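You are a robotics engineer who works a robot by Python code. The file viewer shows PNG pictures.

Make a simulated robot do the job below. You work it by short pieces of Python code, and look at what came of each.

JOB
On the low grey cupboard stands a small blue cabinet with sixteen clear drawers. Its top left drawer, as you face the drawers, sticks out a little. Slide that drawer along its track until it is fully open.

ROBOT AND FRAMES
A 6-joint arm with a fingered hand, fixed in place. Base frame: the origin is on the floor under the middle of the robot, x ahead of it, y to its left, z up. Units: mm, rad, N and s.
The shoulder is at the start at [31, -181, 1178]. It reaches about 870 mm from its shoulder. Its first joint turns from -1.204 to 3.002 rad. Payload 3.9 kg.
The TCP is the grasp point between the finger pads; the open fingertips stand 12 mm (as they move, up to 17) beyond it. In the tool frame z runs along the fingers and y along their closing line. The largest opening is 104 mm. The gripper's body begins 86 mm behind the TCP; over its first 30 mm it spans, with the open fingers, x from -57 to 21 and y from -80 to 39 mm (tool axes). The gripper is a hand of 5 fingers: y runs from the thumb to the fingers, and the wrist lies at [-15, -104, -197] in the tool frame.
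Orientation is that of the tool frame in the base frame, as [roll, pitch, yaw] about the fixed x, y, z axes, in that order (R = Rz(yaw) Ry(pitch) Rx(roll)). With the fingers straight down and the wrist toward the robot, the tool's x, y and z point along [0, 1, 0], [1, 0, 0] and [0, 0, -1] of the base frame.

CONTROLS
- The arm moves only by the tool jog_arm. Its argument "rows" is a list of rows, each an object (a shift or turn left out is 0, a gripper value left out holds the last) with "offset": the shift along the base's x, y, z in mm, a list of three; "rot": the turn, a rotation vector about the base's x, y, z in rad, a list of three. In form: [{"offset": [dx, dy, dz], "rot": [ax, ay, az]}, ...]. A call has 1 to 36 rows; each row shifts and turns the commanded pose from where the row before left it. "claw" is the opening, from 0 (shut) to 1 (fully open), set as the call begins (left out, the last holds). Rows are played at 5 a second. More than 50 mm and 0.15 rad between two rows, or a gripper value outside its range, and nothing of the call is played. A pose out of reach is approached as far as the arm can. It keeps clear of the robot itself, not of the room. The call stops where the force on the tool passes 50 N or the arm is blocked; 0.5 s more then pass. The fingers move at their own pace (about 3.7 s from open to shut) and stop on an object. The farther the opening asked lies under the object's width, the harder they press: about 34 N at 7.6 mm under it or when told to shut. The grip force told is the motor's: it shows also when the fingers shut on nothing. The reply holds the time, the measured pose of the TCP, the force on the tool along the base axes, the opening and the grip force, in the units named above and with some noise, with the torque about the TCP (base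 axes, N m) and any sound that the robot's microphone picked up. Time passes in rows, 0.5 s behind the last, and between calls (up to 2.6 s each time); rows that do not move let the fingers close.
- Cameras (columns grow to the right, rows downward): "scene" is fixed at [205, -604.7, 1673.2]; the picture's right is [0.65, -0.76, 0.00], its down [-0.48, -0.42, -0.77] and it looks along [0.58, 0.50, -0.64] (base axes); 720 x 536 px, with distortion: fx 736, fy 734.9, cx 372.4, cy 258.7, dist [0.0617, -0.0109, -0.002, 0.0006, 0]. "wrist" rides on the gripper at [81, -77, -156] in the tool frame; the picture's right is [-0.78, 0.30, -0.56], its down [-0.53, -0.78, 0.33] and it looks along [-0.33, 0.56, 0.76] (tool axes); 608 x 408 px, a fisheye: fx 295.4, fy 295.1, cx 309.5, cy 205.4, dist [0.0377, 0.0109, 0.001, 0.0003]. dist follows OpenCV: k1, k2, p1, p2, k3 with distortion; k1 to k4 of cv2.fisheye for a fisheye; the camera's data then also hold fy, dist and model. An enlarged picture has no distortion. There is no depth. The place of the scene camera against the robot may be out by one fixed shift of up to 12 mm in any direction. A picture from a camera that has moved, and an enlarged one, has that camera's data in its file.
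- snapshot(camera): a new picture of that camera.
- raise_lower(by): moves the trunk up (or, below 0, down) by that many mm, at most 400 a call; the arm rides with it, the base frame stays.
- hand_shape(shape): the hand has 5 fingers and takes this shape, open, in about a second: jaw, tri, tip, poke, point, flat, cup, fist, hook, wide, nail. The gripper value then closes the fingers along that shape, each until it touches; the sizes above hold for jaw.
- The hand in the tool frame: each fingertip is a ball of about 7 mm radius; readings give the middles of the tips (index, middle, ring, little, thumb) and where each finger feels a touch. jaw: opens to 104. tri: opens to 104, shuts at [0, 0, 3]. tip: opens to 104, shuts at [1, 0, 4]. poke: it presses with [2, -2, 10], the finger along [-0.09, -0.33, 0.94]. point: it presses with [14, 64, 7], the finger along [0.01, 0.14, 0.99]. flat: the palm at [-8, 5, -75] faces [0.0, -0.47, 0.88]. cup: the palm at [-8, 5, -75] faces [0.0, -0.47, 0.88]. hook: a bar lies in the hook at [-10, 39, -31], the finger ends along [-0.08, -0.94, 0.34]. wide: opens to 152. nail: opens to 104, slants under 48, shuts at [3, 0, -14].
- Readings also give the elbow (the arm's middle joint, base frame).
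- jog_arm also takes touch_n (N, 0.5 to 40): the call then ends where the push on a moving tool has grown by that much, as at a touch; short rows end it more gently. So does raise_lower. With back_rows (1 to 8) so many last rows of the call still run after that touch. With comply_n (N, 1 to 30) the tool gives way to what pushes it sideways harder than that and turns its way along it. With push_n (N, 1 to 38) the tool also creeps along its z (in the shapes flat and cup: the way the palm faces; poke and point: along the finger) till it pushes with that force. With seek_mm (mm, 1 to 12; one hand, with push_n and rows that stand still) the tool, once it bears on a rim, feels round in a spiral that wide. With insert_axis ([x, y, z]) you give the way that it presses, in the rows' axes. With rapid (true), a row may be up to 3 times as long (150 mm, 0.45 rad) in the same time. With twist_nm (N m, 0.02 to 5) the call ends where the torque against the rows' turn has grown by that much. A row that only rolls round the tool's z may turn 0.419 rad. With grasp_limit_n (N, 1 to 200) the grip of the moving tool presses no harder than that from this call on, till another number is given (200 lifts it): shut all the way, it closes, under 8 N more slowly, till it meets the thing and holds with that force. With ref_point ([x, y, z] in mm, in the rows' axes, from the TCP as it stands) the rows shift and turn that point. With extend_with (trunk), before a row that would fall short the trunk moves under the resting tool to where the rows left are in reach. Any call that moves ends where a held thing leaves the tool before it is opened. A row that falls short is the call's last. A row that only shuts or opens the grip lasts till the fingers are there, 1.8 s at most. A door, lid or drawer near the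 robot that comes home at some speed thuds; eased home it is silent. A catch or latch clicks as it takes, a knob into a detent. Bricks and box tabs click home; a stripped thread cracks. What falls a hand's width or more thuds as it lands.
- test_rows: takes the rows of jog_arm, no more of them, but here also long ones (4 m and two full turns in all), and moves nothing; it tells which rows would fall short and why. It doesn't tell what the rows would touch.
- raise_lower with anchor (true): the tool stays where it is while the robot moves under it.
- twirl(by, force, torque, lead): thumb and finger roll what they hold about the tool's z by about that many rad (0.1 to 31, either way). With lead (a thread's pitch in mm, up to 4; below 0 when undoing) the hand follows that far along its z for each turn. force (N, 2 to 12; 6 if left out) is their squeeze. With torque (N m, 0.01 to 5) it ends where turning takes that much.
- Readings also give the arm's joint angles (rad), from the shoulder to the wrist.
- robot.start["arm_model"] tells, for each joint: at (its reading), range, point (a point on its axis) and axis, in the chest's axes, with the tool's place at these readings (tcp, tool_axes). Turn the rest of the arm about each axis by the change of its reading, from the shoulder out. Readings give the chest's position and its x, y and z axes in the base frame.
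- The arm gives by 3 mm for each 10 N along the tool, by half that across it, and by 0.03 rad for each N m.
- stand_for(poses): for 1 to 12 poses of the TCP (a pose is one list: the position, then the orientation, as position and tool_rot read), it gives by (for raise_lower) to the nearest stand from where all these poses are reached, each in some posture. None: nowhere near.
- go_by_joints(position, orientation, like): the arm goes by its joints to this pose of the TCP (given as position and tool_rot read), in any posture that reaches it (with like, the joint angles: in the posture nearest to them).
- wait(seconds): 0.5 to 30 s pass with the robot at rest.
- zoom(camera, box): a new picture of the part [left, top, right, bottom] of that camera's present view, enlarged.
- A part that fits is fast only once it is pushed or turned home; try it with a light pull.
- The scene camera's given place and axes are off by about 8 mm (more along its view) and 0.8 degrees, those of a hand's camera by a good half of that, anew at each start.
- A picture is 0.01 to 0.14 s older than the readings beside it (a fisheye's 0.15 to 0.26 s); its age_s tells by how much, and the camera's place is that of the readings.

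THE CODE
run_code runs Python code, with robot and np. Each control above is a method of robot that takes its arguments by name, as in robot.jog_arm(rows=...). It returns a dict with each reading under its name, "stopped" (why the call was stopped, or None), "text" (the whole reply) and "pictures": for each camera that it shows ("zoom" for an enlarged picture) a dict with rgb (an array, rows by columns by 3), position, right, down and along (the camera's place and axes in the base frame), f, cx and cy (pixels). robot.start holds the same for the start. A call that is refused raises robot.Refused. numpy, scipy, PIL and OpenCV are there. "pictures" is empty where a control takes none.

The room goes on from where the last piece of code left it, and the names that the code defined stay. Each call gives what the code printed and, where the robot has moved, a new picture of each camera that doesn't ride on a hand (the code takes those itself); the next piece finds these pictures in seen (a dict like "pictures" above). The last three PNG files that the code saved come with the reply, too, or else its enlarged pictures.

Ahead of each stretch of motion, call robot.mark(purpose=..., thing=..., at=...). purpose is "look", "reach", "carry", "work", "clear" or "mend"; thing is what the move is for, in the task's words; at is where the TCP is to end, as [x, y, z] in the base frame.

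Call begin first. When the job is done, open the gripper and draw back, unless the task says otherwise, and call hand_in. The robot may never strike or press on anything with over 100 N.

Request:
begin()

```text
The code runs in /workdir/runs/start0.
t: 0.0
position: [404.0, -457.6, 1193.1]
tool_rot: [-3.141, -0.003, 1.571]
ft_force: [-1.0, -1.4, -0.7]
ft_torque: [0.0, -0.02, 0.02]
grip_width: 103.7
gripper_force: 0.0
shape: jaw
fingertips: [[5.5, 58.0, 3.4], [-11.6, 59.0, 3.7], [-27.7, 59.1, 0.3], [-43.6, 57.1, -18.5], [-0.6, -59.1, 2.5]]
joint angles: [0.719, 1.625, 0.0, 2.009, 1.614, -1.543, 0.436]
elbow: [43.1, -510.9, 1209.9]
trunk travel left (down, up): [-284.0, 173.0]
chest position: [-8.1, -4.4, 1179.5]
chest axes: [[0.9968, 0.0001, -0.08], [0.0002, 1.0, 0.0041], [0.08, -0.0041, 0.9968]]
at 0 s; pictures: scene
```

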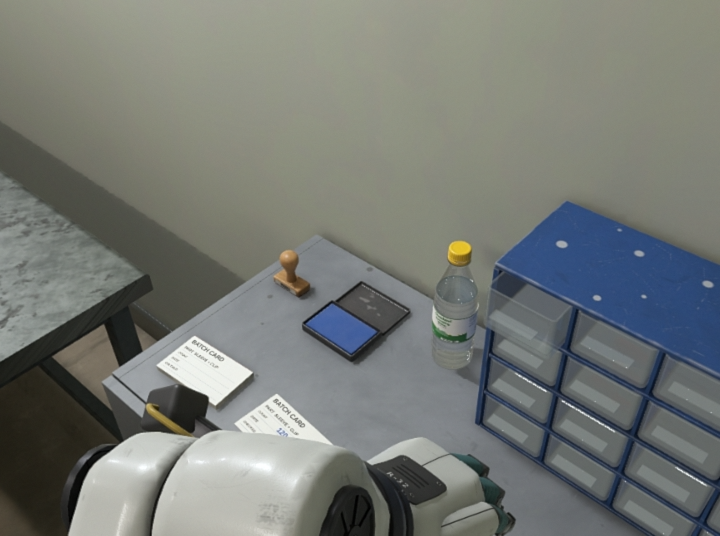

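```python
from PIL import Image
import pprint
print({k:v for k,v in robot.start.items() if k not in('pictures',)})
print({k:v for k,v in robot.start['pictures']['scene'].items() if k!='rgb'})
z=robot.zoom(camera='scene',box=[460,230,620,400])
print(z['text'])
Image.fromarray(z['pictures']['zoom']['rgb']).save('z1.png')
w=robot.snapshot(camera='wrist')
print(w['text'])
print({k:v for k,v in w['pictures']['wrist'].items() if k!='rgb'})
Image.fromarray(w['pictures']['wrist']['rgb']).save('w1.png')
```

```text
{'stopped': None, 'text': 't: 0.0\nposition: [404.0, -457.6, 1193.1]\ntool_rot: [-3.141, -0.003, 1.571]\nft_force: [-1.0, -1.4, -0.7]\nft_torque: [0.0, -0.02, 0.02]\ngrip_width: 103.7\ngripper_force: 0.0\nshape: jaw\nfingertips: [[5.5, 58.0, 3.4], [-11.6, 59.0, 3.7], [-27.7, 59.1, 0.3], [-43.6, 57.1, -18.5], [-0.6, -59.1, 2.5]]\njoint angles: [0.719, 1.625, 0.0, 2.009, 1.614, -1.543, 0.436]\nelbow: [43.1, -510.9, 1209.9]\ntrunk travel left (down, up): [-284.0, 173.0]\nchest position: [-8.1, -4.4, 1179.5]\nchest axes: [[0.9968, 0.0001, -0.08], [0.0002, 1.0, 0.0041], [0.08, -0.0041, 0.9968]]', 't': 0.0, 'position': [404.0, -457.6, 1193.1], 'tool_rot': [-3.141, -0.003, 1.571], 'ft_force': [-1.0, -1.4, -0.7], 'ft_torque': [0.0, -0.02, 0.02], 'grip_width': 103.7, 'gripper_force': 0.0, 'shape': 'jaw', 'fingertips': [[5.5, 58.0, 3.4], [-11.6, 59.0, 3.7], [-27.7, 59.1, 0.3], [-43.6, 57.1, -18.5], [-0.6, -59.1, 2.5]], 'joint angles': [0.719, 1.625, 0.0, 2.009, 1.614, -1.543, 0.436], 'elbow': [43.1, -510.9, 1209.9], 'trunk travel left (down, up)': [-284.0, 173.0], 'chest position': [-8.1, -4.4, 1179.5], 'chest axes': [[0.9968, 0.0001, -0.08], [0.0002, 1.0, 0.0041], [0.08, -0.0041, 0.9968]], 'arm_model': {'at': [0.7189, 1.6249, 0.0, 2.00835, 1.61478, -1.54305, 0.43546], 'range':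 [[-1.15192, 2.96706], [-0.40143, 2.56563], [0.0, 0.0], [0.03491, 2.51327], [-2.86234, 2.86234], [-2.00713, 2.00713], [-3.00197, 3.00197]], 'point': [[39.3, -106.8, 1.5], [39.3, -176.5, 1.8], [35.7, -275.6, 6.2], [49.9, -506.8, 36.2], [126.0, -492.5, 101.8], [289.0, -460.8, 238.6], [325.5, -461.1, 197.5]], 'axis': [[-0.0003, -1.0, 0.0041], [-0.7522, -0.0024, -0.6589], [0.0, 0.0, 0.0], [-0.658, 0.0573, 0.7509], [0.6966, 0.4253, 0.5779], [0.3149, -0.9049, 0.2864], [0.6638, -0.0057, -0.7479]], 'slides': [False, False, False, False, False, False, False], 'tcp': [408.9, -447.2, 50.3], 'tool_axes': [[0.0008, 1.0, -0.007], [0.9968, -0.0002, 0.08], [0.08, -0.0071, -0.9968]]}}
{'position': array([ 205. , -604.7, 1673.2]), 'right': array([ 0.6547, -0.7559,  0.    ]), 'down': array([-0.4834, -0.4186, -0.7688]), 'along': array([ 0.5812,  0.5033, -0.6394]), 'f': 736.0, 'cx': 372.4, 'cy': 258.7, 'fy': 734.9, 'dist': array([ 0.0617, -0.0109, -0.002 ,  0.0006,  0.    ]), 'model': 'radial', 'age_s': 0.064}
3.18 times; it has an f, cx and cy of its own
taken
{'position': array([ 325.8, -375. , 1348.7]), 'right': array([ 0.2945, -0.7773,  0.5561]), 'down': array([-0.7782, -0.5327, -0.3326]), 'along': array([ 0.5548, -0.3348, -0.7616]), 'f': 295.4, 'cx': 309.5, 'cy': 205.4, 'fy': 295.1, 'dist': array([0.0377, 0.0109, 0.001 , 0.0003]), 'model': 'fisheye', 'age_s': 0.224}
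at 0 s; pictures: z1.png, w1.png
```

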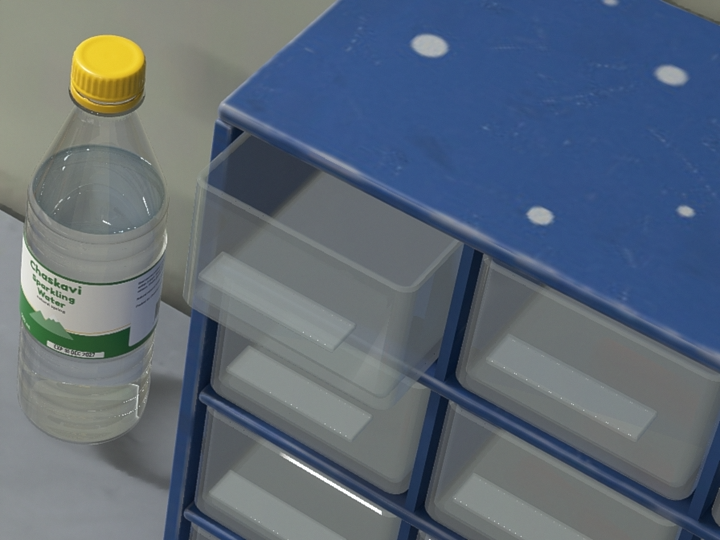

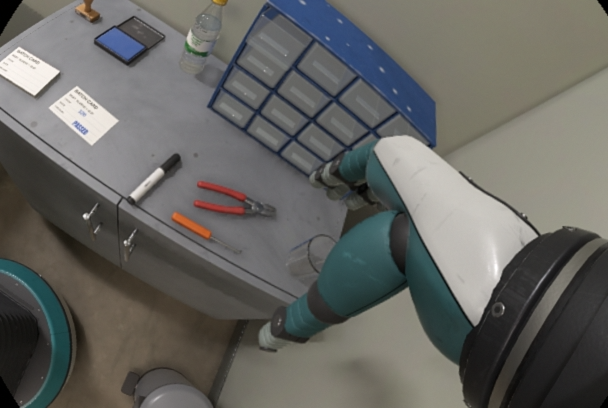

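```python
import cv2
S0=robot.start['pictures']['scene']; W0=w['pictures']['wrist']
zs=robot.zoom(camera='scene',box=[470,255,590,365])['pictures']['zoom']
Image.fromarray(zs['rgb']).save('z2.png')
print({k:v for k,v in zs.items() if k!='rgb'}, zs['rgb'].shape)
zw=robot.zoom(camera='wrist',box=[220,0,330,90])['pictures']['zoom']
print({k:v for k,v in zw.items() if k!='rgb'}, zw['rgb'].shape)
Image.fromarray(zw['rgb']).save('z3.png')
zw2=robot.zoom(camera='wrist',box=[170,0,450,210])['pictures']['zoom']
print({k:v for k,v in zw2.items() if k!='rgb'}, zw2['rgb'].shape)
Image.fromarray(zw2['rgb']).save('z4.png')
```

```text
{'position': array([ 205. , -604.7, 1673.2]), 'right': array([ 0.6547, -0.7559,  0.    ]), 'down': array([-0.4834, -0.4186, -0.7688]), 'along': array([ 0.5812,  0.5033, -0.6394]), 'f': 3614.9, 'cx': -410.6, 'cy': 17.8, 'age_s': 0.064} (540, 720, 3)
{'position': array([ 325.8, -375. , 1348.7]), 'right': array([ 0.2945, -0.7773,  0.5561]), 'down': array([-0.7782, -0.5327, -0.3326]), 'along': array([ 0.5548, -0.3348, -0.7616]), 'f': 1360.8, 'cx': 497.2, 'cy': 1153.8, 'age_s': 0.224} (608, 608, 3)
{'position': array([ 325.8, -375. , 1348.7]), 'right': array([ 0.2945, -0.7773,  0.5561]), 'down': array([-0.7782, -0.5327, -0.3326]), 'along': array([ 0.5548, -0.3348, -0.7616]), 'f': 506.9, 'cx': 302.6, 'cy': 523.0, 'age_s': 0.224} (608, 608, 3)
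at 0 s; pictures: z2.png, z3.png, z4.png
```

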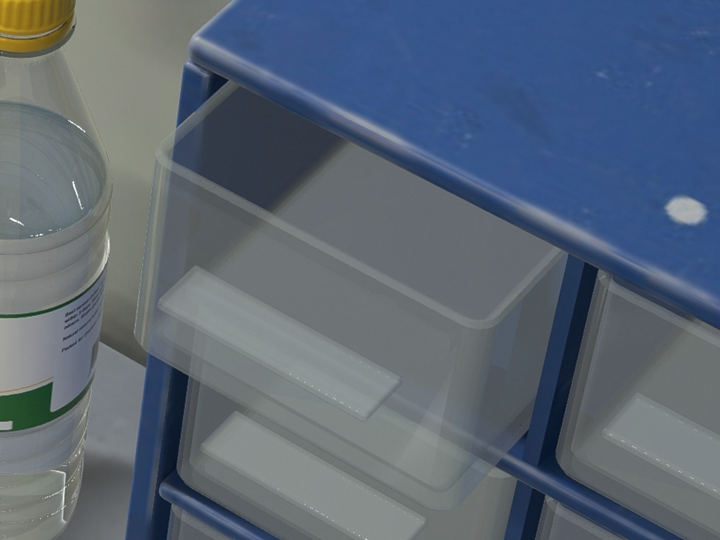

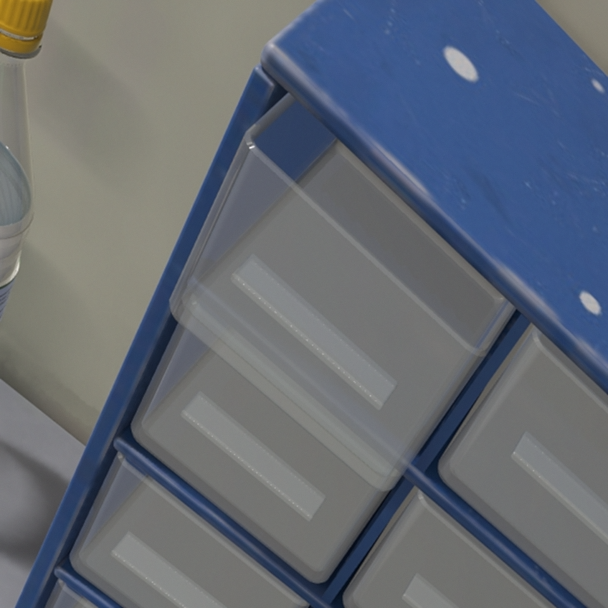

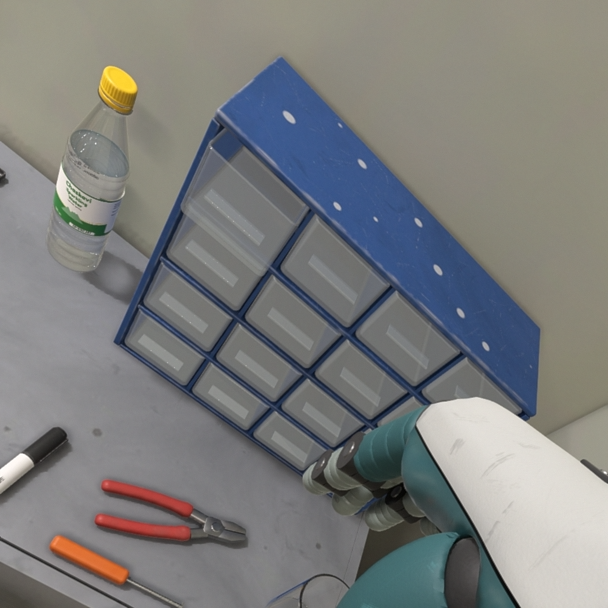

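```python
def ray(c,u,v):
    f=c['f']; fy=c.get('fy',f)
    if c.get('model')=='fisheye':
        K=np.array([[f,0,c['cx']],[0,fy,c['cy']],[0,0,1]])
        x,y=cv2.fisheye.undistortPoints(np.array([[[u,v]]],float),K,np.array(c['dist'],float))[0,0]
    elif c.get('model')=='radial':
        K=np.array([[f,0,c['cx']],[0,fy,c['cy']],[0,0,1]])
        x,y=cv2.undistortPoints(np.array([[[u,v]]],float),K,np.array(c['dist'],float))[0,0]
    else:
        x=(u-c['cx'])/f; y=(v-c['cy'])/fy
    d=x*np.array(c['right'])+y*np.array(c['down'])+np.array(c['along'])
    return np.array(c['position'],float), d/np.linalg.norm(d)
def tri(*rs):
    A=np.zeros((3,3));b=np.zeros(3)
    for p,d in rs:
        M=np.eye(3)-np.outer(d,d);A+=M;b+=M@p
    X=np.linalg.solve(A,b)
    e=[np.linalg.norm((np.eye(3)-np.outer(d,d))@(X-p)) for p,d in rs]
    return X,e
def proj(c,X):
    d=np.array(X,float)-c['position']
    P=np.array([d@c['right'],d@c['down'],d@c['along']])
    f=c['f']; fy=c.get('fy',f)
    K=np.array([[f,0,c['cx']],[0,fy,c['cy']],[0,0,1]])
    if c.get('model')=='fisheye':
        return cv2.fisheye.projectPoints(P.reshape(1,1,3),np.zeros(3),np.zeros(3),K,np.array(c['dist'],float))[0][0,0]
    if c.get('model')=='radial':
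        return cv2.projectPoints(P.reshape(1,1,3),np.zeros(3),np.zeros(3),K,np.array(c['dist'],float))[0][0,0]
    return np.array([f*P[0]/P[2]+c['cx'],fy*P[1]/P[2]+c['cy']])
np.set_printoptions(precision=2,suppress=True,linewidth=150)
z1=z['pictures']['zoom']
pairs={
'cab top FL':((zs,194,42),(zw,266,47)),
'drawer top FL':((zs,159,156),(zw,246,140)),
'drawer top FR':((zs,482,326),(zw,482,357)),
'ledge front L':((zs,160,303),(zw,233,276)),
'ledge front R':((zs,366,416),(zw,381,408)),
'ledge back L':((zs,196,267),(zw,251,254)),
'ledge back R':((zs,402,378),(zw,397,386)),
'spot':((zs,686,210),(zw,591,302)),
'spot big':((z1,429,45),(zw,461,64)),
'ledge2 front L':((zs,202,448),(zw,183,413)),
'ledge2 back L':((zs,236,412),(zw,200,392)),
'ledge2 back R':((zs,426,520),(zw,326,499)),
'ledge12 front L':((zs,603,433),(zw,513,454)),
'ledge12 back L':((zs,637,394),(zw,527,432)),
'cab top BL':((S0,568,201),(zw2,282,56)),
'cab bot FL':((S0,476,423),(zw2,114,342)),
'cap':((S0,460,248),(zw2,120,80)),
'spot r':((S0,708,284),(zw2,418,222)),
'spot m':((S0,638,254),(zw2,362,163)),
}
for k,(a,b) in pairs.items():
    X,e=tri(ray(*a),ray(*b)); print(k,X,np.round(e,1))
```

```text
cab top FL [ 816.45 -273.71 1097.96] [2.5 2.5]
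drawer top FL [ 784.68 -285.83 1088.78] [2.6 2.6]
drawer top FR [ 774.83 -378.62 1096.63] [4. 4.]
ledge front L [ 764.61 -302.68 1063.93] [3.3 3.3]
ledge front R [ 760.41 -361.72 1067.4 ] [4. 4.]
ledge back L [ 781.36 -301.94 1063.4 ] [3.3 3.3]
ledge back R [ 776.57 -361.65 1067.24] [4.1 4.1]
spot [ 828.22 -398.59 1107.79] [3.4 3.4]
spot big [ 893.71 -317.97 1103.56] [3.3 3.3]
ledge2 front L [ 798.34 -302.47  984.97] [4.4 4.4]
ledge2 back L [ 815.6  -301.84  984.34] [4.5 4.5]
ledge2 back R [ 809.32 -361.49  989.78] [5.1 5.1]
ledge12 front L [ 789.08 -406.23 1069.79] [3.8 3.8]
ledge12 back L [ 804.6  -406.41 1070.48] [3.9 3.9]
cab top BL [ 986.45 -274.8  1099.73] [2.4 2.4]
cab bot FL [ 824.37 -272.64  773.18] [7.6 7.6]
cap [ 919.27 -156.91  997.6 ] [2.8 2.8]
spot r [ 930.86 -481.4  1107.37] [3.6 3.6]
spot m [ 931.46 -397.86 1107.04] [3.2 3.2]
at 0 s; pictures: none, as the robot has not moved
```

```python
za=robot.zoom(camera='scene',box=[465,335,615,470])['pictures']['zoom']
Image.fromarray(za['rgb']).save('za.png')
zb=robot.zoom(camera='scene',box=[560,290,720,440])['pictures']['zoom']
Image.fromarray(zb['rgb']).save('zb.png')
zc=robot.zoom(camera='scene',box=[540,400,720,536])['pictures']['zoom']
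Image.fromarray(zc['rgb']).save('zc.png')
```

```text
at 0 s; pictures: za.png, zb.png, zc.png
```

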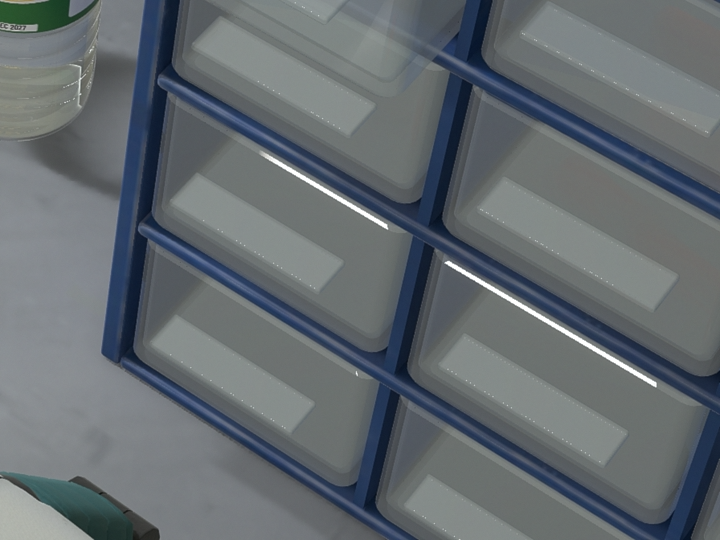

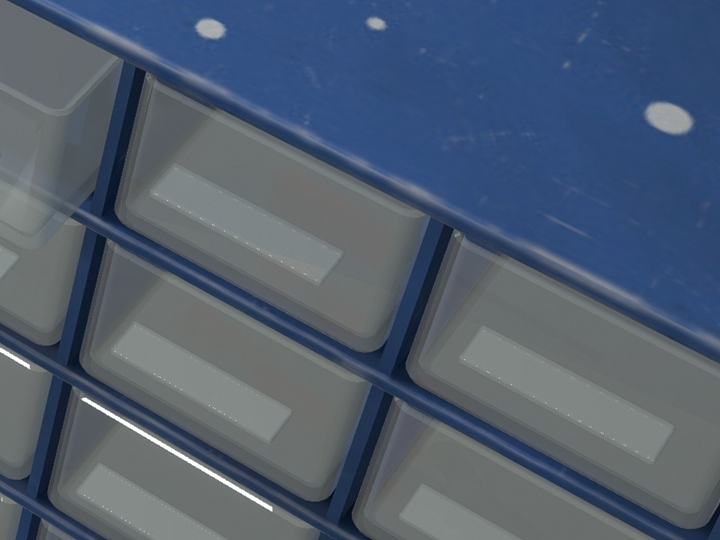

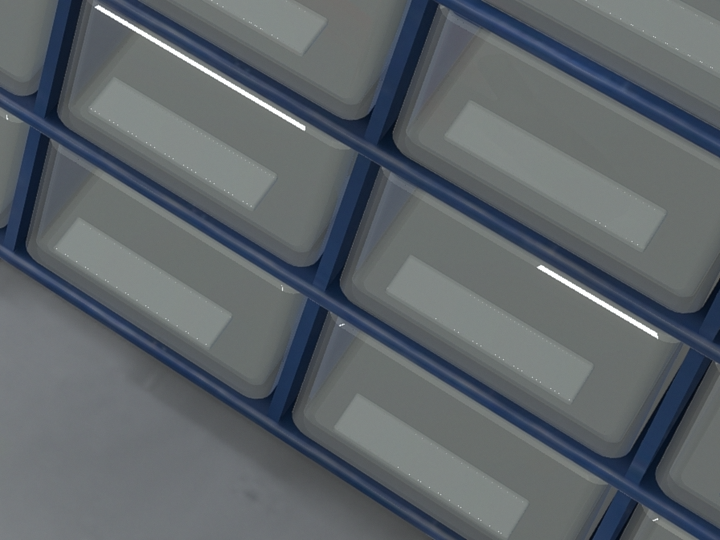

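```python
wa=robot.zoom(camera='wrist',box=[200,50,310,160])['pictures']['zoom']
Image.fromarray(wa['rgb']).save('wa.png')
wb=robot.zoom(camera='wrist',box=[285,25,445,165])['pictures']['zoom']
Image.fromarray(wb['rgb']).save('wb.png')
wc=robot.zoom(camera='wrist',box=[110,120,370,330])['pictures']['zoom']
Image.fromarray(wc['rgb']).save('wc.png')
```

```text
at 0 s; pictures: wa.png, wb.png, wc.png
```

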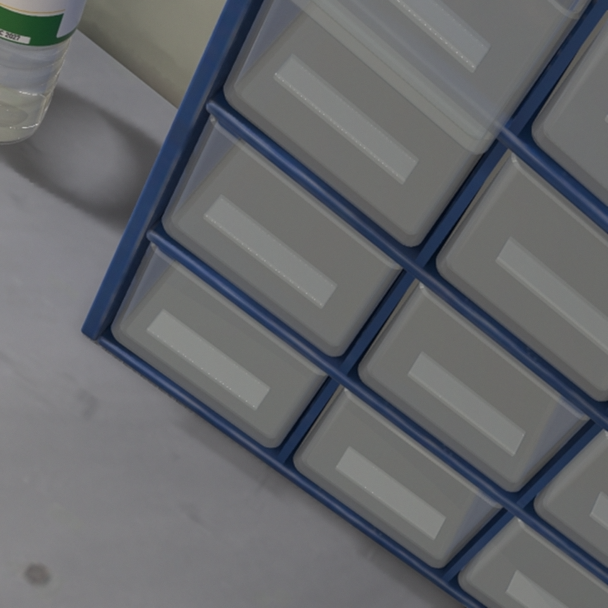

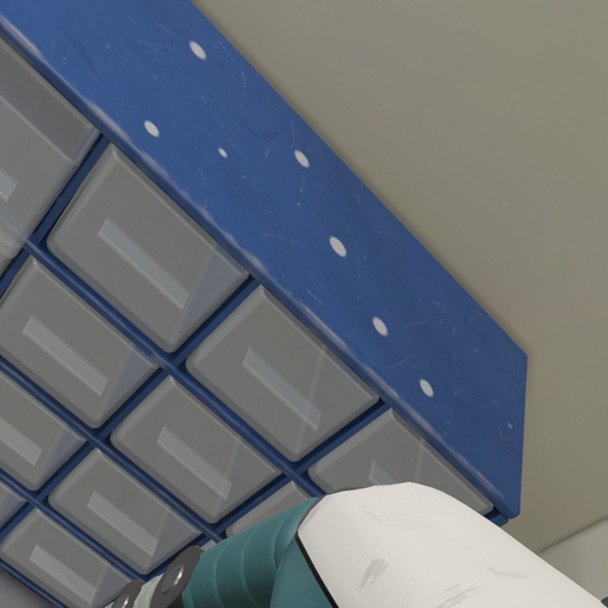

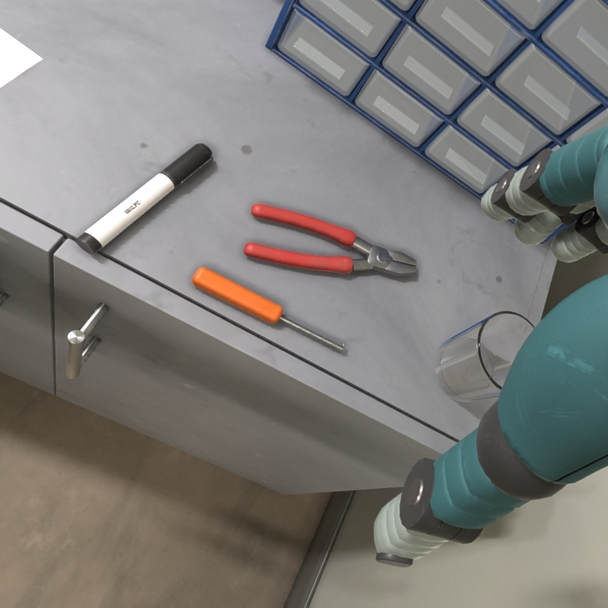

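```python
from scipy.optimize import least_squares
from scipy.spatial.transform import Rotation as Rot, Slerp
# obs: cam group, pic, row, col, corner(FL,FR,BL,BR), u,v
obs=[]
def add(g,pic,r,c,**k):
    for n,uv in k.items(): obs.append((g,pic,r,c,n,uv))
add('s',zs,0,0,FL=(160,303),FR=(366,416),BL=(196,267),BR=(402,378))
add('s',za,1,0,FL=(192,46),FR=(350,135),BL=(219,17),BR=(376,105))
add('s',za,2,0,FL=(170,203),FR=(318,292),BL=(196,174),BR=(343,262))
add('s',za,3,0,FL=(151,342),FR=(291,432),BL=(175,314),BR=(314,402))
add('s',zb,0,1,FL=(151,194),FR=(321,284),BL=(175,165),BR=(343,253))
add('s',zb,1,1,FL=(112,351),FR=(271,442),BL=(135,322),BR=(292,411))
add('s',zb,0,2,FL=(460,358),FR=(655,463),BL=(481,326),BR=(673,428))
add('s',zc,2,1,FL=(89,109),FR=(254,208),BL=(114,77),BR=(277,175))
add('s',zc,3,1,FL=(55,249),FR=(209,347),BL=(78,218),BR=(232,315))
add('s',zc,1,2,FL=(445,136),FR=(646,250),BL=(467,101),BR=(665,212))
add('s',zc,2,2,FL=(387,290),FR=(573,402),BL=(409,255),BR=(593,366))
add('s',zc,3,2,FL=(335,427),BL=(356,394),BR=(528,502))
add('w',zw,0,0,FL=(233,276),FR=(381,408),BL=(251,254),BR=(397,386))
add('w',wa,1,0,FL=(275,74),FR=(403,183),BL=(292,54),BR=(418,161))
add('w',wa,2,0,FL=(205,215),FR=(323,307),BL=(221,195),BR=(337,286))
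add('w',wa,3,0,FL=(147,329),FR=(256,409),BL=(163,310),BR=(270,389))
add('w',wa,2,1,FL=(408,373),FR=(513,455),BL=(422,352),BR=(525,433))
add('w',wa,3,1,FL=(336,467),FR=(434,539),BL=(349,447),BR=(446,518))
add('w',wb,0,1,FL=(98,233),FR=(181,308),BL=(107,217),BR=(189,293))
add('w',wb,1,1,FL=(23,331),FR=(100,397),BL=(31,316),BR=(108,382))
add('w',wb,0,2,FL=(243,363),FR=(315,430),BL=(249,347),BR=(321,414))
add('w',wb,1,2,FL=(157,442),FR=(225,499),BL=(164,427),BR=(231,483))
tops=[((zb,210,28),(wb,152,129)),((zb,376,23),(wb,223,153)),((zb,668,118),(wb,302,158)),((z1,429,45),(zw,461,64)),((z1,671,75),(wb,197,50))]
free=[((S0,460,248),(zw2,120,80)),((S0,568,201),(zw2,282,56)),((za,103,356),(wa,82,331)),((S0,254,373),(W0,60,70)),((S0,351,354),(W0,128,60))]
def adj(pic,p):
    R=Rot.from_rotvec(p[3:6]).as_matrix(); c=dict(pic)
    c['position']=np.array(pic['position'])+p[:3]
    for k in('right','down','along'): c[k]=R@np.array(pic[k])
    return c
def corner(m,r,c,n):
    O=m[:3];psi,py,pz,wd,dp,s=m[3:9]
    a=np.array([np.cos(psi),np.sin(psi),0]);l=np.array([-np.sin(psi),np.cos(psi),0])
    return O-c*py*l-r*pz*np.array([0,0,1.])+(wd/2 if n[1]=='L' else -wd/2)*l+((dp if n[0]=='B' else 0)-(s if r==c==0 else 0))*a
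def res(p):
    m=p[:10];cs={'s':p[10:16],'w':p[16:22]};out=[]
    for g,pic,r,c,n,uv in obs:
        out+=list((proj(adj(pic,cs[g]),corner(m,r,c,n))-uv)/1.2)
    q=p[22:]
    for i,(a,b) in enumerate(tops):
        X=[q[2*i],q[2*i+1],m[9]]
        out+=list((proj(adj(a[0],cs['s']),X)-a[1:])/1.2)+list((proj(adj(b[0],cs['w']),X)-b[1:])/1.2)
    q=q[2*len(tops):]
    for i,(a,b) in enumerate(free):
        X=q[3*i:3*i+3]
        out+=list((proj(adj(a[0],cs['s']),X)-a[1:])/2)+list((proj(adj(b[0],cs['w']),X)-b[1:])/2)
    out+=list(p[10:13]/7)+list(p[13:16]/0.009)+list(p[16:19]/3)+list(p[19:22]/0.006)
    return np.array(out)
p0=np.r_[795,-332,1065,0,104,80,60,16,30,1100,np.zeros(12)]
for a,b in tops: p0=np.r_[p0,tri(ray(*a),ray(*b))[0][:2]]
for a,b in free: p0=np.r_[p0,tri(ray(*a),ray(*b))[0]]
sol=least_squares(res,p0,loss='soft_l1')
np.set_printoptions(precision=3)
sd=np.sqrt(np.diag(np.linalg.inv(sol.jac.T@sol.jac)))
print(sol.x[:10],'\n',sd[:10],'\n',sol.x[10:22],'\n',sol.x[22:]); print(np.sqrt(np.mean(sol.fun**2)),np.abs(sol.fun).max())
```

```text
[ 764.247 -337.578 1080.34     0.001   97.603   73.657   55.147   14.962   29.776 1116.504] 
 [9.381 4.103 7.011 0.006 1.918 1.485 1.088 0.324 0.645 6.522] 
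 [ 6.338  0.509  2.073 -0.001  0.023  0.005 -0.901 -0.093 -0.368  0.003 -0.    -0.003] 
 [ 801.735 -400.219  835.846 -436.978  853.435 -518.336  857.535 -324.71   899.306 -400.496  863.523 -180.084 1029.062  940.069 -285.001 1115.371
  780.309 -283.683  813.137  626.638    8.667  837.785  753.399  -70.618  827.798]
5.297522597024887 73.51855411388712
at 0 s; pictures: none, as the robot has not moved
```

```python
print(np.round(sol.fun[-12-4*len(free):-12],1))
free=free[:3]
p0=p0[:22+2*len(tops)+9]
sol=least_squares(res,p0,loss='soft_l1')
sd=np.sqrt(np.diag(np.linalg.inv(sol.jac.T@sol.jac)))
print(sol.x[:10],'\n',sd[:10],'\n',sol.x[10:22],'\n',sol.x[22:]); print(np.sqrt(np.mean(sol.fun**2)),np.abs(sol.fun).max())
sol=least_squares(res,sol.x)
print(sol.x[:10],'\n',sol.x[10:22],'\n',sol.x[22:]); print(np.sqrt(np.mean(sol.fun**2)),np.abs(sol.fun).max())
def Rof(r): return Rot.from_euler('xyz',r['tool_rot'])
R0=Rof(robot.start); P0=np.array(robot.start['position'])
def Rgoal(tilt,psi=0):
    M=np.array([[0,1,0],[0,0,1],[1,0,0]],float).T
    return Rot.from_euler('z',psi)*Rot.from_euler('y',tilt)*Rot.from_matrix(M)
for tilt in (0,0.1,0.2):
    Rg=Rgoal(tilt)
    rv=(Rg*R0.inv()).as_rotvec()
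    pre=np.array([640,-332,1080.])
    t=robot.test_rows(rows=[{'offset':list(pre-P0),'rot':list(rv)},{'offset':[120,0,0]},{'offset':[-160,0,0]},{'offset':[-60,0,0]}])
    print(tilt,rv,t['text'])
```

```text
[-0.1 -0.1  0.   0.1 -0.2 -0.4  0.1  0.2 -0.  -0.6 -0.   0.8 -0.3 -0.3  0.5  0.4 -0.  -0.   0.   0. ]
[ 764.289 -337.556 1080.215    0.001   97.62    73.682   55.157   14.963   29.779 1116.381] 
 [9.393 4.101 7.021 0.006 1.921 1.488 1.09  0.324 0.646 6.531] 
 [ 6.367  0.545  2.106 -0.001  0.023  0.005 -0.903 -0.1   -0.373  0.003 -0.    -0.003] 
 [ 801.782 -400.21   835.892 -436.975  853.484 -518.343  857.583 -324.692  899.35  -400.492  863.583 -180.031 1028.912  940.133 -284.975 1115.234
  780.402 -283.627  812.849]
5.393048634779086 73.50872925160508
[ 756.143 -339.673 1083.327    0.013   96.478   72.922   54.526   14.732   29.351 1116.561] 
 [ 9.321 -4.589 -0.177 -0.003  0.025  0.019 -1.715  0.843  0.033  0.004  0.003 -0.01 ] 
 [ 796.498 -400.573  830.564 -436.73   861.336 -507.704  851.011 -326.255  892.567 -400.361  842.766 -189.667 1040.435  922.544 -289.864 1120.803
  768.857 -287.498  822.672]
4.485602680150028 50.04818368681901
0 [-0.002 -1.571 -0.003] would fall short: row 1, 2, 3, 4 (row 1: the arm can't take that pose from this posture; short by 289.0 mm and 1.571 rad; another posture of the arm reaches the last pose; with extend_with the robot looks for a place from which the rows are in reach)
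fingertips at the last pose, as now bent (base frame): [[543.0, -324.0, 1140.0], [544.0, -341.0, 1141.0], [540.0, -358.0, 1141.0], [521.0, -373.0, 1139.0], [542.0, -330.0, 1023.0]]
0.1 [-0.002 -1.471 -0.002] would fall short: row 1, 2, 3, 4 (row 1: the arm can't take that pose from this posture; short by 289.0 mm and 1.466 rad; another posture of the arm reaches the last pose; with extend_with the robot looks for a place from which the rows are in reach)
fingertips at the last pose, as now bent (base frame): [[549.0, -324.0, 1139.0], [550.0, -341.0, 1140.0], [546.0, -358.0, 1140.0], [527.0, -373.0, 1140.0], [537.0, -330.0, 1023.0]]
0.2 [-0.002 -1.371 -0.002] would fall short: row 1, 2, 3, 4 (row 1: the arm can't take that pose from this posture; short by 289.0 mm and 1.379 rad; another posture of the arm reaches the last pose; with extend_with the robot looks for a place from which the rows are in reach)
fingertips at the last pose, as now bent (base frame): [[555.0, -324.0, 1138.0], [556.0, -341.0, 1139.0], [552.0, -358.0, 1140.0], [533.0, -373.0, 1141.0], [531.0, -330.0, 1023.0]]
at 0 s; pictures: scene
```

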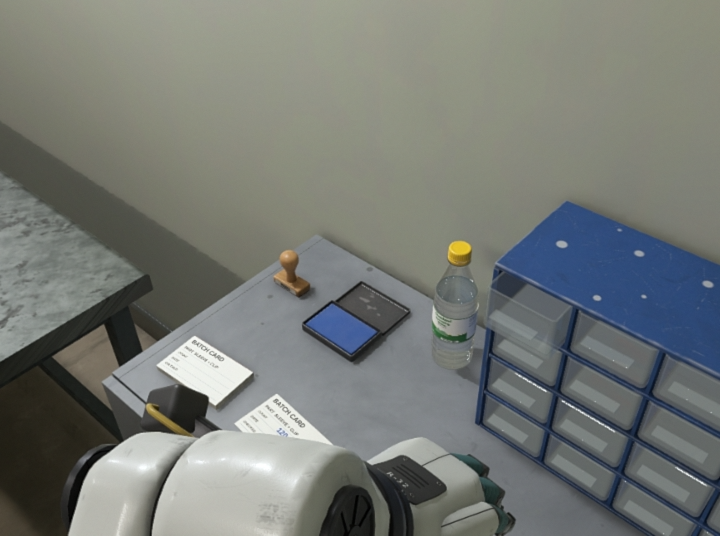

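```python
tops[2]=((zb,668,118),(wb,338,246))
sol=least_squares(res,p0,loss='soft_l1')
print(sol.x[:10],'\n',sol.x[10:22],'\n',sol.x[22:]); print(np.sqrt(np.mean(sol.fun**2)),np.abs(sol.fun).max())
am=robot.start['arm_model']
chest_p=np.array(robot.start['chest position']); chest_R=np.array(robot.start['chest axes']).T
lo=np.array(am['range'])[:,0]; hi=np.array(am['range'])[:,1]
def fk(q,cp=None,cR=None):
    cp=chest_p if cp is None else cp; cR=chest_R if cR is None else cR
    R=np.eye(3);t=np.zeros(3);pts=[]
    for i in range(7):
        ax=np.array(am['axis'][i]);p=np.array(am['point'][i])
        pts.append(cp+cR@(R@p+t))
        if np.linalg.norm(ax)<.5: continue
        Ri=Rot.from_rotvec(ax/np.linalg.norm(ax)*(q[i]-am['at'][i])).as_matrix()
        t=t+R@(p-Ri@p);R=R@Ri
    return cp+cR@(R@np.array(am['tcp'])+t),Rot.from_matrix(cR@R@np.array(am['tool_axes']).T),pts
q0=np.array(robot.start['joint angles'])
P,R,pts=fk(q0);print(P,R.as_euler('xyz'),np.array(pts))
idx=[0,1,3,4,5,6]
def ik(P,R,q,bounded=True):
    def f(x):
        qq=np.zeros(7);qq[idx]=x
        p,r,_=fk(qq);return np.r_[p-P,200*(r*R.inv()).as_rotvec()]
    x0=np.array(q)[idx]
    s=least_squares(f,np.clip(x0,lo[idx]+1e-4,hi[idx]-1e-4),bounds=(lo[idx],hi[idx])) if bounded else least_squares(f,x0)
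    qq=np.zeros(7);qq[idx]=s.x;return qq,np.linalg.norm(s.fun)
for tilt in (0,0.2):
    Rg=Rgoal(tilt); rv=(Rg*R0.inv()).as_rotvec(); q=q0
    print('tilt',tilt)
    for s in np.linspace(0,1,11):
        q,e=ik(P0+s*(pre-P0),Rot.from_rotvec(s*rv)*R0,q,False);print(round(s,2),q,round(e,1),fk(q)[2][3],fk(q)[2][5])
    for x in (700,750,640,600,560):
        q,e=ik(np.array([x,-332,1075.]),Rg,q,False);print(x,q,round(e,1),fk(q)[2][3],fk(q)[2][5])
```

```text
[ 764.31  -337.494 1080.155    0.001   97.638   73.686   55.167   14.966   29.783 1116.687] 
 [ 6.138  0.558  2.084 -0.001  0.023  0.005 -0.884 -0.103 -0.37   0.003 -0.    -0.003] 
 [ 801.395 -400.276  835.492 -437.023  852.916 -518.628  857.094 -324.768  898.926 -400.567  863.703 -179.917 1028.805  940.285 -284.891 1115.136
  780.477 -283.53   812.712]
0.6228603410686987 2.5347846930943336
[ 403.435 -451.737 1195.192] [3.141 0.004 1.57 ] [[  31.173 -111.202 1177.413]
 [  31.183 -180.903 1177.427]
 [  27.92  -280.021 1181.702]
 [  44.412 -511.342 1209.542]
 [ 125.509 -497.238 1268.902]
 [ 298.887 -465.944 1392.39 ]
 [ 332.002 -466.115 1348.515]]
tilt 0
0.0 [ 0.749  1.576  0.     1.987  1.588 -1.593  0.418] 0.9 [  53.591 -511.822 1197.102] [ 300.839 -473.046 1391.06 ]
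0.1 [ 0.692  1.547  0.     2.039  1.481 -1.463  0.469] 14.6 [  60.192 -511.727 1187.935] [ 311.28  -456.647 1372.763]
0.2 [ 0.622  1.502  0.     2.096  1.327 -1.338  0.539] 26.5 [  68.382 -511.049 1173.395] [ 321.199 -437.933 1349.133]
0.3 [ 0.528  1.439  0.     2.159  1.102 -1.213  0.639] 35.1 [  76.922 -508.939 1151.01 ] [ 329.132 -416.146 1317.252]
0.4 [ 0.383  1.36   0.     2.214  0.773 -1.06   0.785] 37.7 [  80.262 -504.515 1120.291] [ 332.884 -393.175 1271.712]
0.5 [ 0.174  1.305  0.     2.205  0.339 -0.809  1.027] 30.3 [  69.069 -500.174 1093.58 ] [ 333.009 -381.348 1211.939]
0.6 [ 0.001  1.287  0.     2.083 -0.196 -0.515  1.456] 10.8 [  53.611 -498.535 1082.522] [ 333.187 -387.963 1156.402]
0.7 [ 0.146  0.889  0.     2.021 -0.22  -0.391  1.09 ] 0.0 [  74.823 -437.785  971.246] [ 346.091 -384.827 1110.425]
0.8 [ 0.219  0.801  0.     1.75  -1.263 -0.144  2.052] 0.0 [  92.596 -418.457  953.373] [ 372.978 -372.211 1064.264]
0.9 [ 0.297  0.773  0.     1.629 -2.199 -0.233  2.967] 0.0 [ 111.327 -411.917  952.455] [ 405.282 -359.592 1019.035]
1.0 [ 0.384  0.634  0.     1.494 -2.616 -0.405  3.258] 0.0 [ 139.606 -376.933  932.03 ] [ 442.79  -346.994  975.578]
700 [ 0.579  0.526  0.     1.28  -2.964 -0.423  3.5  ] 0.0 [ 194.562 -346.892  940.456] [ 502.792 -346.99   970.577]
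750 [ 0.763  0.447  0.     1.034 -3.176 -0.503  3.618] 0.0 [ 242.758 -323.809  964.797] [ 552.793 -346.988  970.575]
640 [ 0.38   0.629  0.     1.486 -2.628 -0.416  3.266] 0.0 [ 138.914 -375.666  930.72 ] [ 442.79  -346.994  970.578]
600 [ 0.245  0.705  0.     1.601 -2.397 -0.457  3.097] 0.0 [ 102.17  -395.33   933.735] [ 402.79  -346.998  970.579]
560 [ 0.101  0.792  0.     1.71  -2.186 -0.535  2.947] 0.0 [  65.965 -416.488  945.706] [ 362.79  -347.001  970.579]
tilt 0.2
0.0 [ 0.749  1.576  0.     1.987  1.588 -1.593  0.418] 0.9 [  53.591 -511.822 1197.102] [ 300.839 -473.046 1391.06 ]
0.1 [ 0.692  1.549  0.     2.037  1.489 -1.469  0.466] 11.7 [  59.772 -511.744 1188.527] [ 311.453 -457.485 1372.798]
0.2 [ 0.624  1.51   0.     2.089  1.352 -1.348  0.53 ] 20.8 [  67.17  -511.203 1175.469] [ 321.434 -440.439 1350.138]
0.3 [ 0.538  1.456  0.     2.143  1.162 -1.227  0.614] 27.2 [  74.717 -509.633 1156.491] [ 329.807 -421.779 1321.3  ]
0.4 [ 0.419  1.391  0.     2.191  0.904 -1.088  0.728] 29.1 [  78.945 -506.508 1131.619] [ 335.221 -402.814 1283.387]
0.5 [ 0.254  1.337  0.     2.205  0.571 -0.888  0.895] 23.8 [  73.78  -502.816 1107.026] [ 337.16  -389.623 1234.996]
0.6 [ 0.075  1.314  0.     2.145  0.165 -0.625  1.174] 8.8 [  60.553 -500.976 1093.224] [ 337.169 -389.69  1184.173]
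0.7 [ 0.205  0.932  0.     2.108  0.132 -0.595  0.821] 0.0 [  85.46  -446.486  985.274] [ 347.786 -384.834 1141.589]
0.8 [ 0.273  0.672  0.     2.014  0.032 -0.46   0.643] 0.0 [ 110.281 -386.79   928.916] [ 369.681 -372.22  1099.75 ]
0.9 [ 0.319  0.495  0.     1.866 -0.14  -0.236  0.63 ] 0.0 [ 129.137 -337.921  901.467] [ 395.764 -359.614 1057.967]
1.0 [ 0.383  0.387  0.     1.712 -0.132 -0.024  0.515] 11.0 [ 151.292 -305.862  893.945] [ 427.683 -354.642 1025.518]
700 [ 0.555  0.28   0.     1.46  -0.104  0.082  0.383] 0.0 [ 203.363 -272.21   908.322] [ 485.992 -347.014 1011.807]
750 [ 0.726  0.234  0.     1.173 -0.228  0.208  0.453] 0.0 [ 248.96  -257.7    938.529] [ 535.992 -347.015 1011.808]
640 [ 0.377  0.386  0.     1.71  -0.08  -0.011  0.461] 11.6 [ 149.663 -305.352  893.036] [ 428.341 -355.973 1019.719]
600 [ 0.265  0.476  0.     1.823 -0.537 -0.117  0.997] 22.1 [ 114.779 -332.564  893.851] [ 385.622 -344.409 1039.394]
560 [ 0.064  0.86   0.     1.806 -1.787 -0.353  2.606] 0.0 [  57.51  -431.662  961.021] [ 345.976 -347.007 1011.84 ]
at 0 s; pictures: none, as the robot has not moved
```

```python
rng=np.random.default_rng(0)
def sv(q):
    J=[];p,r,_=fk(q)
    for i in idx:
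        qq=q.copy();qq[i]+=1e-5;p2,r2,_=fk(qq)
        J.append(np.r_[(p2-p)/300,(r2*r.inv()).as_rotvec()]/1e-5)
    J=np.array(J);return np.linalg.svd(J)[1][-1]*np.sign(np.linalg.det(J))
def allik(P,R,n=40):
    out=[]
    for _ in range(n):
        q,e=ik(P,R,rng.uniform(lo,hi))
        if e<.5 and not any(np.abs(q-o).max()<.02 for o in out): out.append(q)
    return out
print('start sv',sv(q0))
for name,Rg,zz in (('level',Rgoal(0),1078),('level trunk+120',Rgoal(0),958),('down tilt25',Rgoal(np.radians(65)),1095)):
    print(name)
    for q in allik(np.array([745,-332,zz*1.]),Rg,25):
        print('  sol',q,round(sv(q),3),fk(q)[2][3])
        for x in (700,660,620,590):
            q,e=ik(np.array([x,-332,zz*1.]),Rg,q);print('      ',x,q,round(e,1),round(sv(q),3))
```

```text
start sv 0.01573569184745699
level
  sol [ 0.745  0.211  0.     1.065 -0.009  0.487  0.219] 0.231 [ 254.322 -250.303  941.23 ]
       700 [0.576 0.249 0.    1.351 0.102 0.367 0.151] 0.0 0.19
       660 [ 0.435  0.297  0.     1.586  0.312  0.275 -0.015] 0.0 0.111
       620 [ 0.277  0.443  0.     1.869  1.037  0.217 -0.623] 0.0 0.033
       590 [ 0.164  0.582  0.     2.003  1.403  0.301 -0.887] 0.0 0.079
level trunk+120
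  sol [ 0.844  0.173  0.     0.494 -0.025  0.96   0.186] 0.104 [ 278.317 -237.846  962.771]
       700 [0.582 0.199 0.    0.949 0.04  0.763 0.168] 0.0 0.222
       660 [0.42  0.225 0.    1.199 0.108 0.673 0.131] 0.0 0.256
       620 [0.274 0.257 0.    1.402 0.193 0.615 0.074] 0.0 0.257
       590 [0.169 0.285 0.    1.537 0.27  0.588 0.017] 0.0 0.245
down tilt25
  sol [ 1.152  0.23   0.     1.239  0.244 -1.239 -0.079] -0.376 [ 328.478 -256.362 1049.708]
       700 [ 1.027  0.276  0.     1.499  0.28  -1.367 -0.02 ] 0.0 -0.44
       660 [ 0.93   0.33   0.     1.697  0.323 -1.459  0.041] 0.0 -0.412
       620 [ 0.836  0.402  0.     1.878  0.38  -1.529  0.119] 0.0 -0.345
       590 [ 0.763  0.476  0.     2.006  0.436 -1.564  0.194] 0.0 -0.288
  sol [ 1.166  0.466  0.     1.066 -2.622  1.129  2.899] 0.337 [ 306.778 -329.457 1066.203]
       700 [ 1.041  0.547  0.     1.312 -2.562  1.231  3.   ] 0.0 0.397
       660 [ 0.969  0.631  0.     1.434 -2.452  1.286  3.002] 13.0 0.413
       620 [ 0.903  0.727  0.     1.53  -2.328  1.316  3.002] 27.3 0.386
       590 [ 0.849  0.811  0.     1.589 -2.217  1.316  3.002] 38.3 0.349
at 0 s; pictures: none, as the robot has not moved
```

```python
for tilt in (-0.08,-0.12):
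    q=np.array([0.745,0.211,0,1.065,0,0.55,0.2]);print(tilt)
    for x in (745,700,660,640,620,590,570):
        q,e=ik(np.array([x,-331,1079.]),Rgoal(tilt),q);print('      ',x,q,round(e,1),round(sv(q),3),fk(q)[2][3],fk(q)[2][5])
def onz(pic,u,v,zz):
    p,d=ray(pic,u,v);return p+d*(zz-p[2])/d[2]
print('glass base',onz(wc,460,372,813),'cupboard edge',onz(wc,60,240,813),onz(wc,450,440,813))
Rg=Rgoal(-0.1); pre=np.array([665,-331,1080.])
qg,e=ik(pre,Rg,np.array([0.45,0.28,0,1.5,0.2,0.4,0.1]));print(qg,e,Rg.as_euler('xyz'))
for s in np.linspace(0,1,11):
    P,R,pts=fk(q0+s*(qg-q0));print(round(s,1),P,R.apply([0,0,1]),'wrist',pts[5],'cam',P+R.apply([81,-77,-156]))
```

```text
-0.08
       745 [0.778 0.199 0.    0.968 0.009 0.63  0.192] 0.0 0.228 [ 262.594 -246.371  948.17 ] [ 556.791 -346.011  959.123]
       700 [0.599 0.234 0.    1.271 0.098 0.503 0.143] 0.0 0.236 [ 216.944 -257.432  912.785] [ 511.792 -346.01   959.123]
       660 [0.458 0.273 0.    1.498 0.228 0.418 0.049] 0.0 0.194 [ 176.507 -270.23   892.29 ] [ 471.792 -346.008  959.123]
       640 [ 0.388  0.3    0.     1.607  0.326  0.383 -0.028] 0.0 0.16 [ 155.584 -278.58   885.217] [ 451.792 -346.007  959.122]
       620 [ 0.317  0.334  0.     1.716  0.459  0.354 -0.137] 0.0 0.122 [ 133.746 -289.4    880.588] [ 431.793 -346.004  959.122]
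       590 [ 0.205  0.416  0.     1.882  0.761  0.337 -0.383] 0.0 0.076 [  98.497 -314.602  880.781] [ 401.793 -345.999  959.122]
       570 [ 0.126  0.495  0.     1.982  0.989  0.365 -0.56 ] 0.0 0.076 [  74.367 -338.072  887.876] [ 381.792 -345.996  959.123]
-0.12
       745 [0.8   0.194 0.    0.907 0.013 0.708 0.184] 0.0 0.216 [ 267.902 -244.644  953.157] [ 561.736 -346.011  951.693]
       700 [0.614 0.227 0.    1.224 0.094 0.574 0.142] 0.0 0.248 [ 221.189 -255.26   915.191] [ 516.736 -346.01   951.693]
       660 [0.471 0.264 0.    1.453 0.204 0.489 0.066] 0.0 0.224 [ 180.561 -267.232  893.464] [ 476.736 -346.009  951.692]
       640 [0.401 0.288 0.    1.56  0.281 0.455 0.008] 0.0 0.199 [ 159.819 -274.699  885.78 ] [ 456.737 -346.007  951.692]
       620 [ 0.332  0.316  0.     1.664  0.378  0.426 -0.069] 0.0 0.169 [ 138.489 -283.761  880.258] [ 436.737 -346.006  951.692]
       590 [ 0.224  0.376  0.     1.818  0.579  0.401 -0.231] 0.0 0.12 [ 104.898 -302.327  877.048] [ 406.737 -346.002  951.692]
       570 [ 0.148  0.433  0.     1.918  0.752  0.405 -0.37 ] 0.0 0.099 [  81.416 -319.72   879.748] [ 386.737 -346.     951.692]
glass base [ 567.905 -637.046  813.   ] cupboard edge [ 491.416 -262.794  813.   ] [ 497.284 -652.146  813.   ]
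[0.482 0.264 0.    1.451 0.199 0.46  0.071] 2.7366896218006846e-12 [1.471 0.    1.571]
0.0 [ 403.435 -451.737 1195.192] [ 0.    -0.004 -1.   ] wrist [ 298.887 -465.944 1392.39 ] cam [ 326.431 -370.102 1350.859]
0.1 [ 467.31  -450.651 1193.037] [ 0.214  0.075 -0.974] wrist [ 323.701 -483.008 1361.405] cam [ 355.449 -383.522 1333.773]
0.2 [ 523.068 -451.42  1192.217] [ 0.409  0.137 -0.902] wrist [ 348.527 -495.375 1324.963] cam [ 383.191 -394.104 1310.435]
0.3 [ 569.917 -453.5   1189.958] [ 0.578  0.175 -0.797] wrist [ 372.784 -502.055 1283.76 ] cam [ 409.485 -400.5   1280.946]
0.4 [ 607.614 -455.238 1184.217] [ 0.717  0.185 -0.672] wrist [ 395.855 -502.212 1238.706] cam [ 434.036 -401.419 1245.862]
0.5 [ 636.343 -454.261 1173.954] [ 0.826  0.17  -0.537] wrist [ 417.13  -495.205 1190.897] cam [ 456.434 -395.75  1206.13 ]
0.6 [ 656.584 -447.952 1159.171] [ 0.906  0.137 -0.401] wrist [ 436.036 -480.61  1141.572] cam [ 476.179 -382.644 1163.002]
0.7 [ 668.987 -433.904 1140.759] [ 0.959  0.095 -0.268] wrist [ 452.066 -458.237 1092.066] cam [ 492.712 -361.564 1117.953]
0.8 [ 674.217 -410.275 1120.216] [ 0.989  0.053 -0.141] wrist [ 464.801 -428.129 1043.77 ] cam [ 505.461 -332.299 1072.603]
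0.9 [ 672.802 -376.02  1099.346] [ 1.     0.019 -0.019] wrist [ 473.923 -390.557  998.085] cam [ 513.874 -294.966 1028.649]
1.0 [ 665. -331. 1080.] [0.995 0.    0.1  ] wrist [ 479.227 -346.009  956.383] cam [ 517.467 -250.     987.811]
at 0 s; pictures: none, as the robot has not moved
```

```python
pre=np.array([660,-331,1079.])
robot.mark(purpose='reach',thing='top left drawer',at=[736,-331,1079])
r=robot.go_by_joints(position=pre.tolist(),orientation=Rg.as_euler('xyz').tolist(),like=qg.tolist())
print(r['text'])
W1=robot.snapshot(camera='wrist')['pictures']['wrist']
Image.fromarray(W1['rgb']).save('w2.png')
print({k:v for k,v in W1.items() if k!='rgb'})
print([proj(W1,corner(sol.x,0,0,n)) for n in('FL','FR','BL','BR')])
```

```text
Traceback (most recent call last):
  File "code11", line 4, in <module>
    r=robot.go_by_joints(position=pre.tolist(),orientation=Rg.as_euler('xyz').tolist(),like=qg.tolist())
Refused: it found no way there; nothing moved
at 0 s; pictures: scene
```

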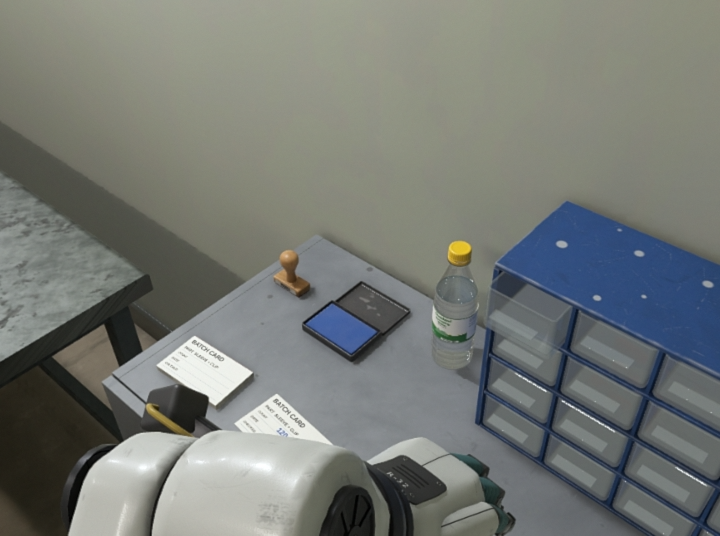

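```python
def rows_from(poses,P,R):
    rows=[]
    for p,r_ in poses:
        rows.append({'offset':(np.array(p)-P).tolist(),'rot':(r_*R.inv()).as_rotvec().tolist()});P=np.array(p);R=r_
    return rows
def jpath(qa,qb,n,Pa):
    d=Pa-fk(qa)[0];out=[]
    for s in np.linspace(0,1,n+1)[1:]:
        P,R,_=fk(qa+s*(qb-qa));out.append((P+d*(1-s),R))
    return out
rows=rows_from(jpath(q0,qg,20,P0),P0,R0)
print(robot.test_rows(rows=rows)['text'])
for tilt in (-0.1,0,0.1):
    for x in (745,700,660,620,590):
        t=robot.stand_for(poses=[[x,-331,1079]+Rgoal(tilt).as_euler('xyz').tolist()])
        print(tilt,x,t['text'])
```

```text
every row is in reach
fingertips at the last pose, as now bent (base frame): [[663.0, -323.0, 1140.0], [663.0, -340.0, 1141.0], [659.0, -357.0, 1140.0], [641.0, -372.0, 1136.0], [673.0, -329.0, 1023.0]]
-0.1 745 by: -200.0
-0.1 700 by: -100.0
-0.1 660 by: 0.0
-0.1 620 by: 0.0
-0.1 590 by: 0.0
0 745 by: -100.0
0 700 by: -100.0
0 660 by: 0.0
0 620 by: 0.0
0 590 by: 0.0
0.1 745 by: -100.0
0.1 700 by: 0.0
0.1 660 by: 0.0
0.1 620 by: 0.0
0.1 590 by: 0.0
at 0 s; pictures: scene
```

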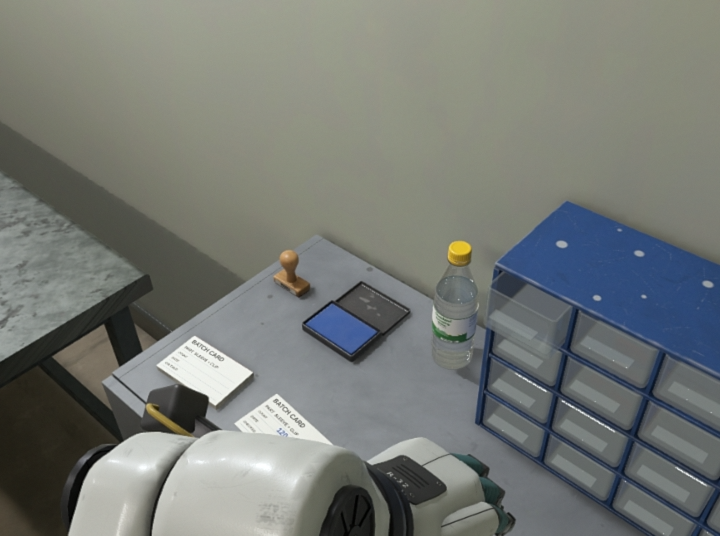

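```python
for tilt in (-0.1,-0.05,0,0.1,0.2):
    Rg=Rgoal(tilt)
    qg,e=ik(pre,Rg,np.array([0.45,0.28,0,1.5,0.2,0.4,0.1]))
    poses=jpath(q0,qg,20,P0)+[(np.array([x,-331,1079.]),Rg) for x in (680,700,715,730,745,760,730,700,680,660,640,620,600,580)]
    print(tilt,qg,robot.test_rows(rows=rows_from(poses,P0,R0))['text'])
```

```text
-0.1 [0.464 0.269 0.    1.476 0.215 0.453 0.058] every row is in reach
fingertips at the last pose, as now bent (base frame): [[578.0, -323.0, 1139.0], [578.0, -340.0, 1140.0], [574.0, -357.0, 1139.0], [556.0, -372.0, 1135.0], [588.0, -329.0, 1022.0]]
-0.05 [0.449 0.281 0.    1.532 0.252 0.364 0.031] every row is in reach
fingertips at the last pose, as now bent (base frame): [[581.0, -323.0, 1139.0], [581.0, -340.0, 1140.0], [577.0, -357.0, 1140.0], [558.0, -372.0, 1137.0], [585.0, -329.0, 1022.0]]
0 [ 0.436  0.295  0.     1.59   0.315  0.271 -0.02 ] every row is in reach
fingertips at the last pose, as now bent (base frame): [[583.0, -323.0, 1139.0], [584.0, -340.0, 1140.0], [580.0, -357.0, 1140.0], [561.0, -372.0, 1138.0], [582.0, -329.0, 1022.0]]
0.1 [ 0.422  0.34   0.     1.685  0.507  0.107 -0.171] would fall short: row 30, 31, 32, 33, 34 (row 30: the arm can't take that pose from this posture; short by 12.0 mm and 0.017 rad; another posture of the arm reaches the last pose; with extend_with the robot looks for a place from which the rows are in reach)
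fingertips at the last pose, as now bent (base frame): [[589.0, -323.0, 1138.0], [590.0, -340.0, 1139.0], [586.0, -357.0, 1140.0], [567.0, -372.0, 1140.0], [577.0, -329.0, 1022.0]]
0.2 [ 0.437  0.343  0.     1.652 -0.031  0.     0.372] would fall short: row 21, 30, 31, 32, 33, 34 (row 21: the arm can't take that pose from this posture; short by 11.0 mm and 0.017 rad; another posture of the arm reaches the last pose; with extend_with the robot looks for a place from which the rows are in reach)
fingertips at the last pose, as now bent (base frame): [[595.0, -323.0, 1137.0], [596.0, -340.0, 1138.0], [592.0, -357.0, 1139.0], [573.0, -372.0, 1141.0], [571.0, -329.0, 1023.0]]
at 0 s; pictures: scene
```

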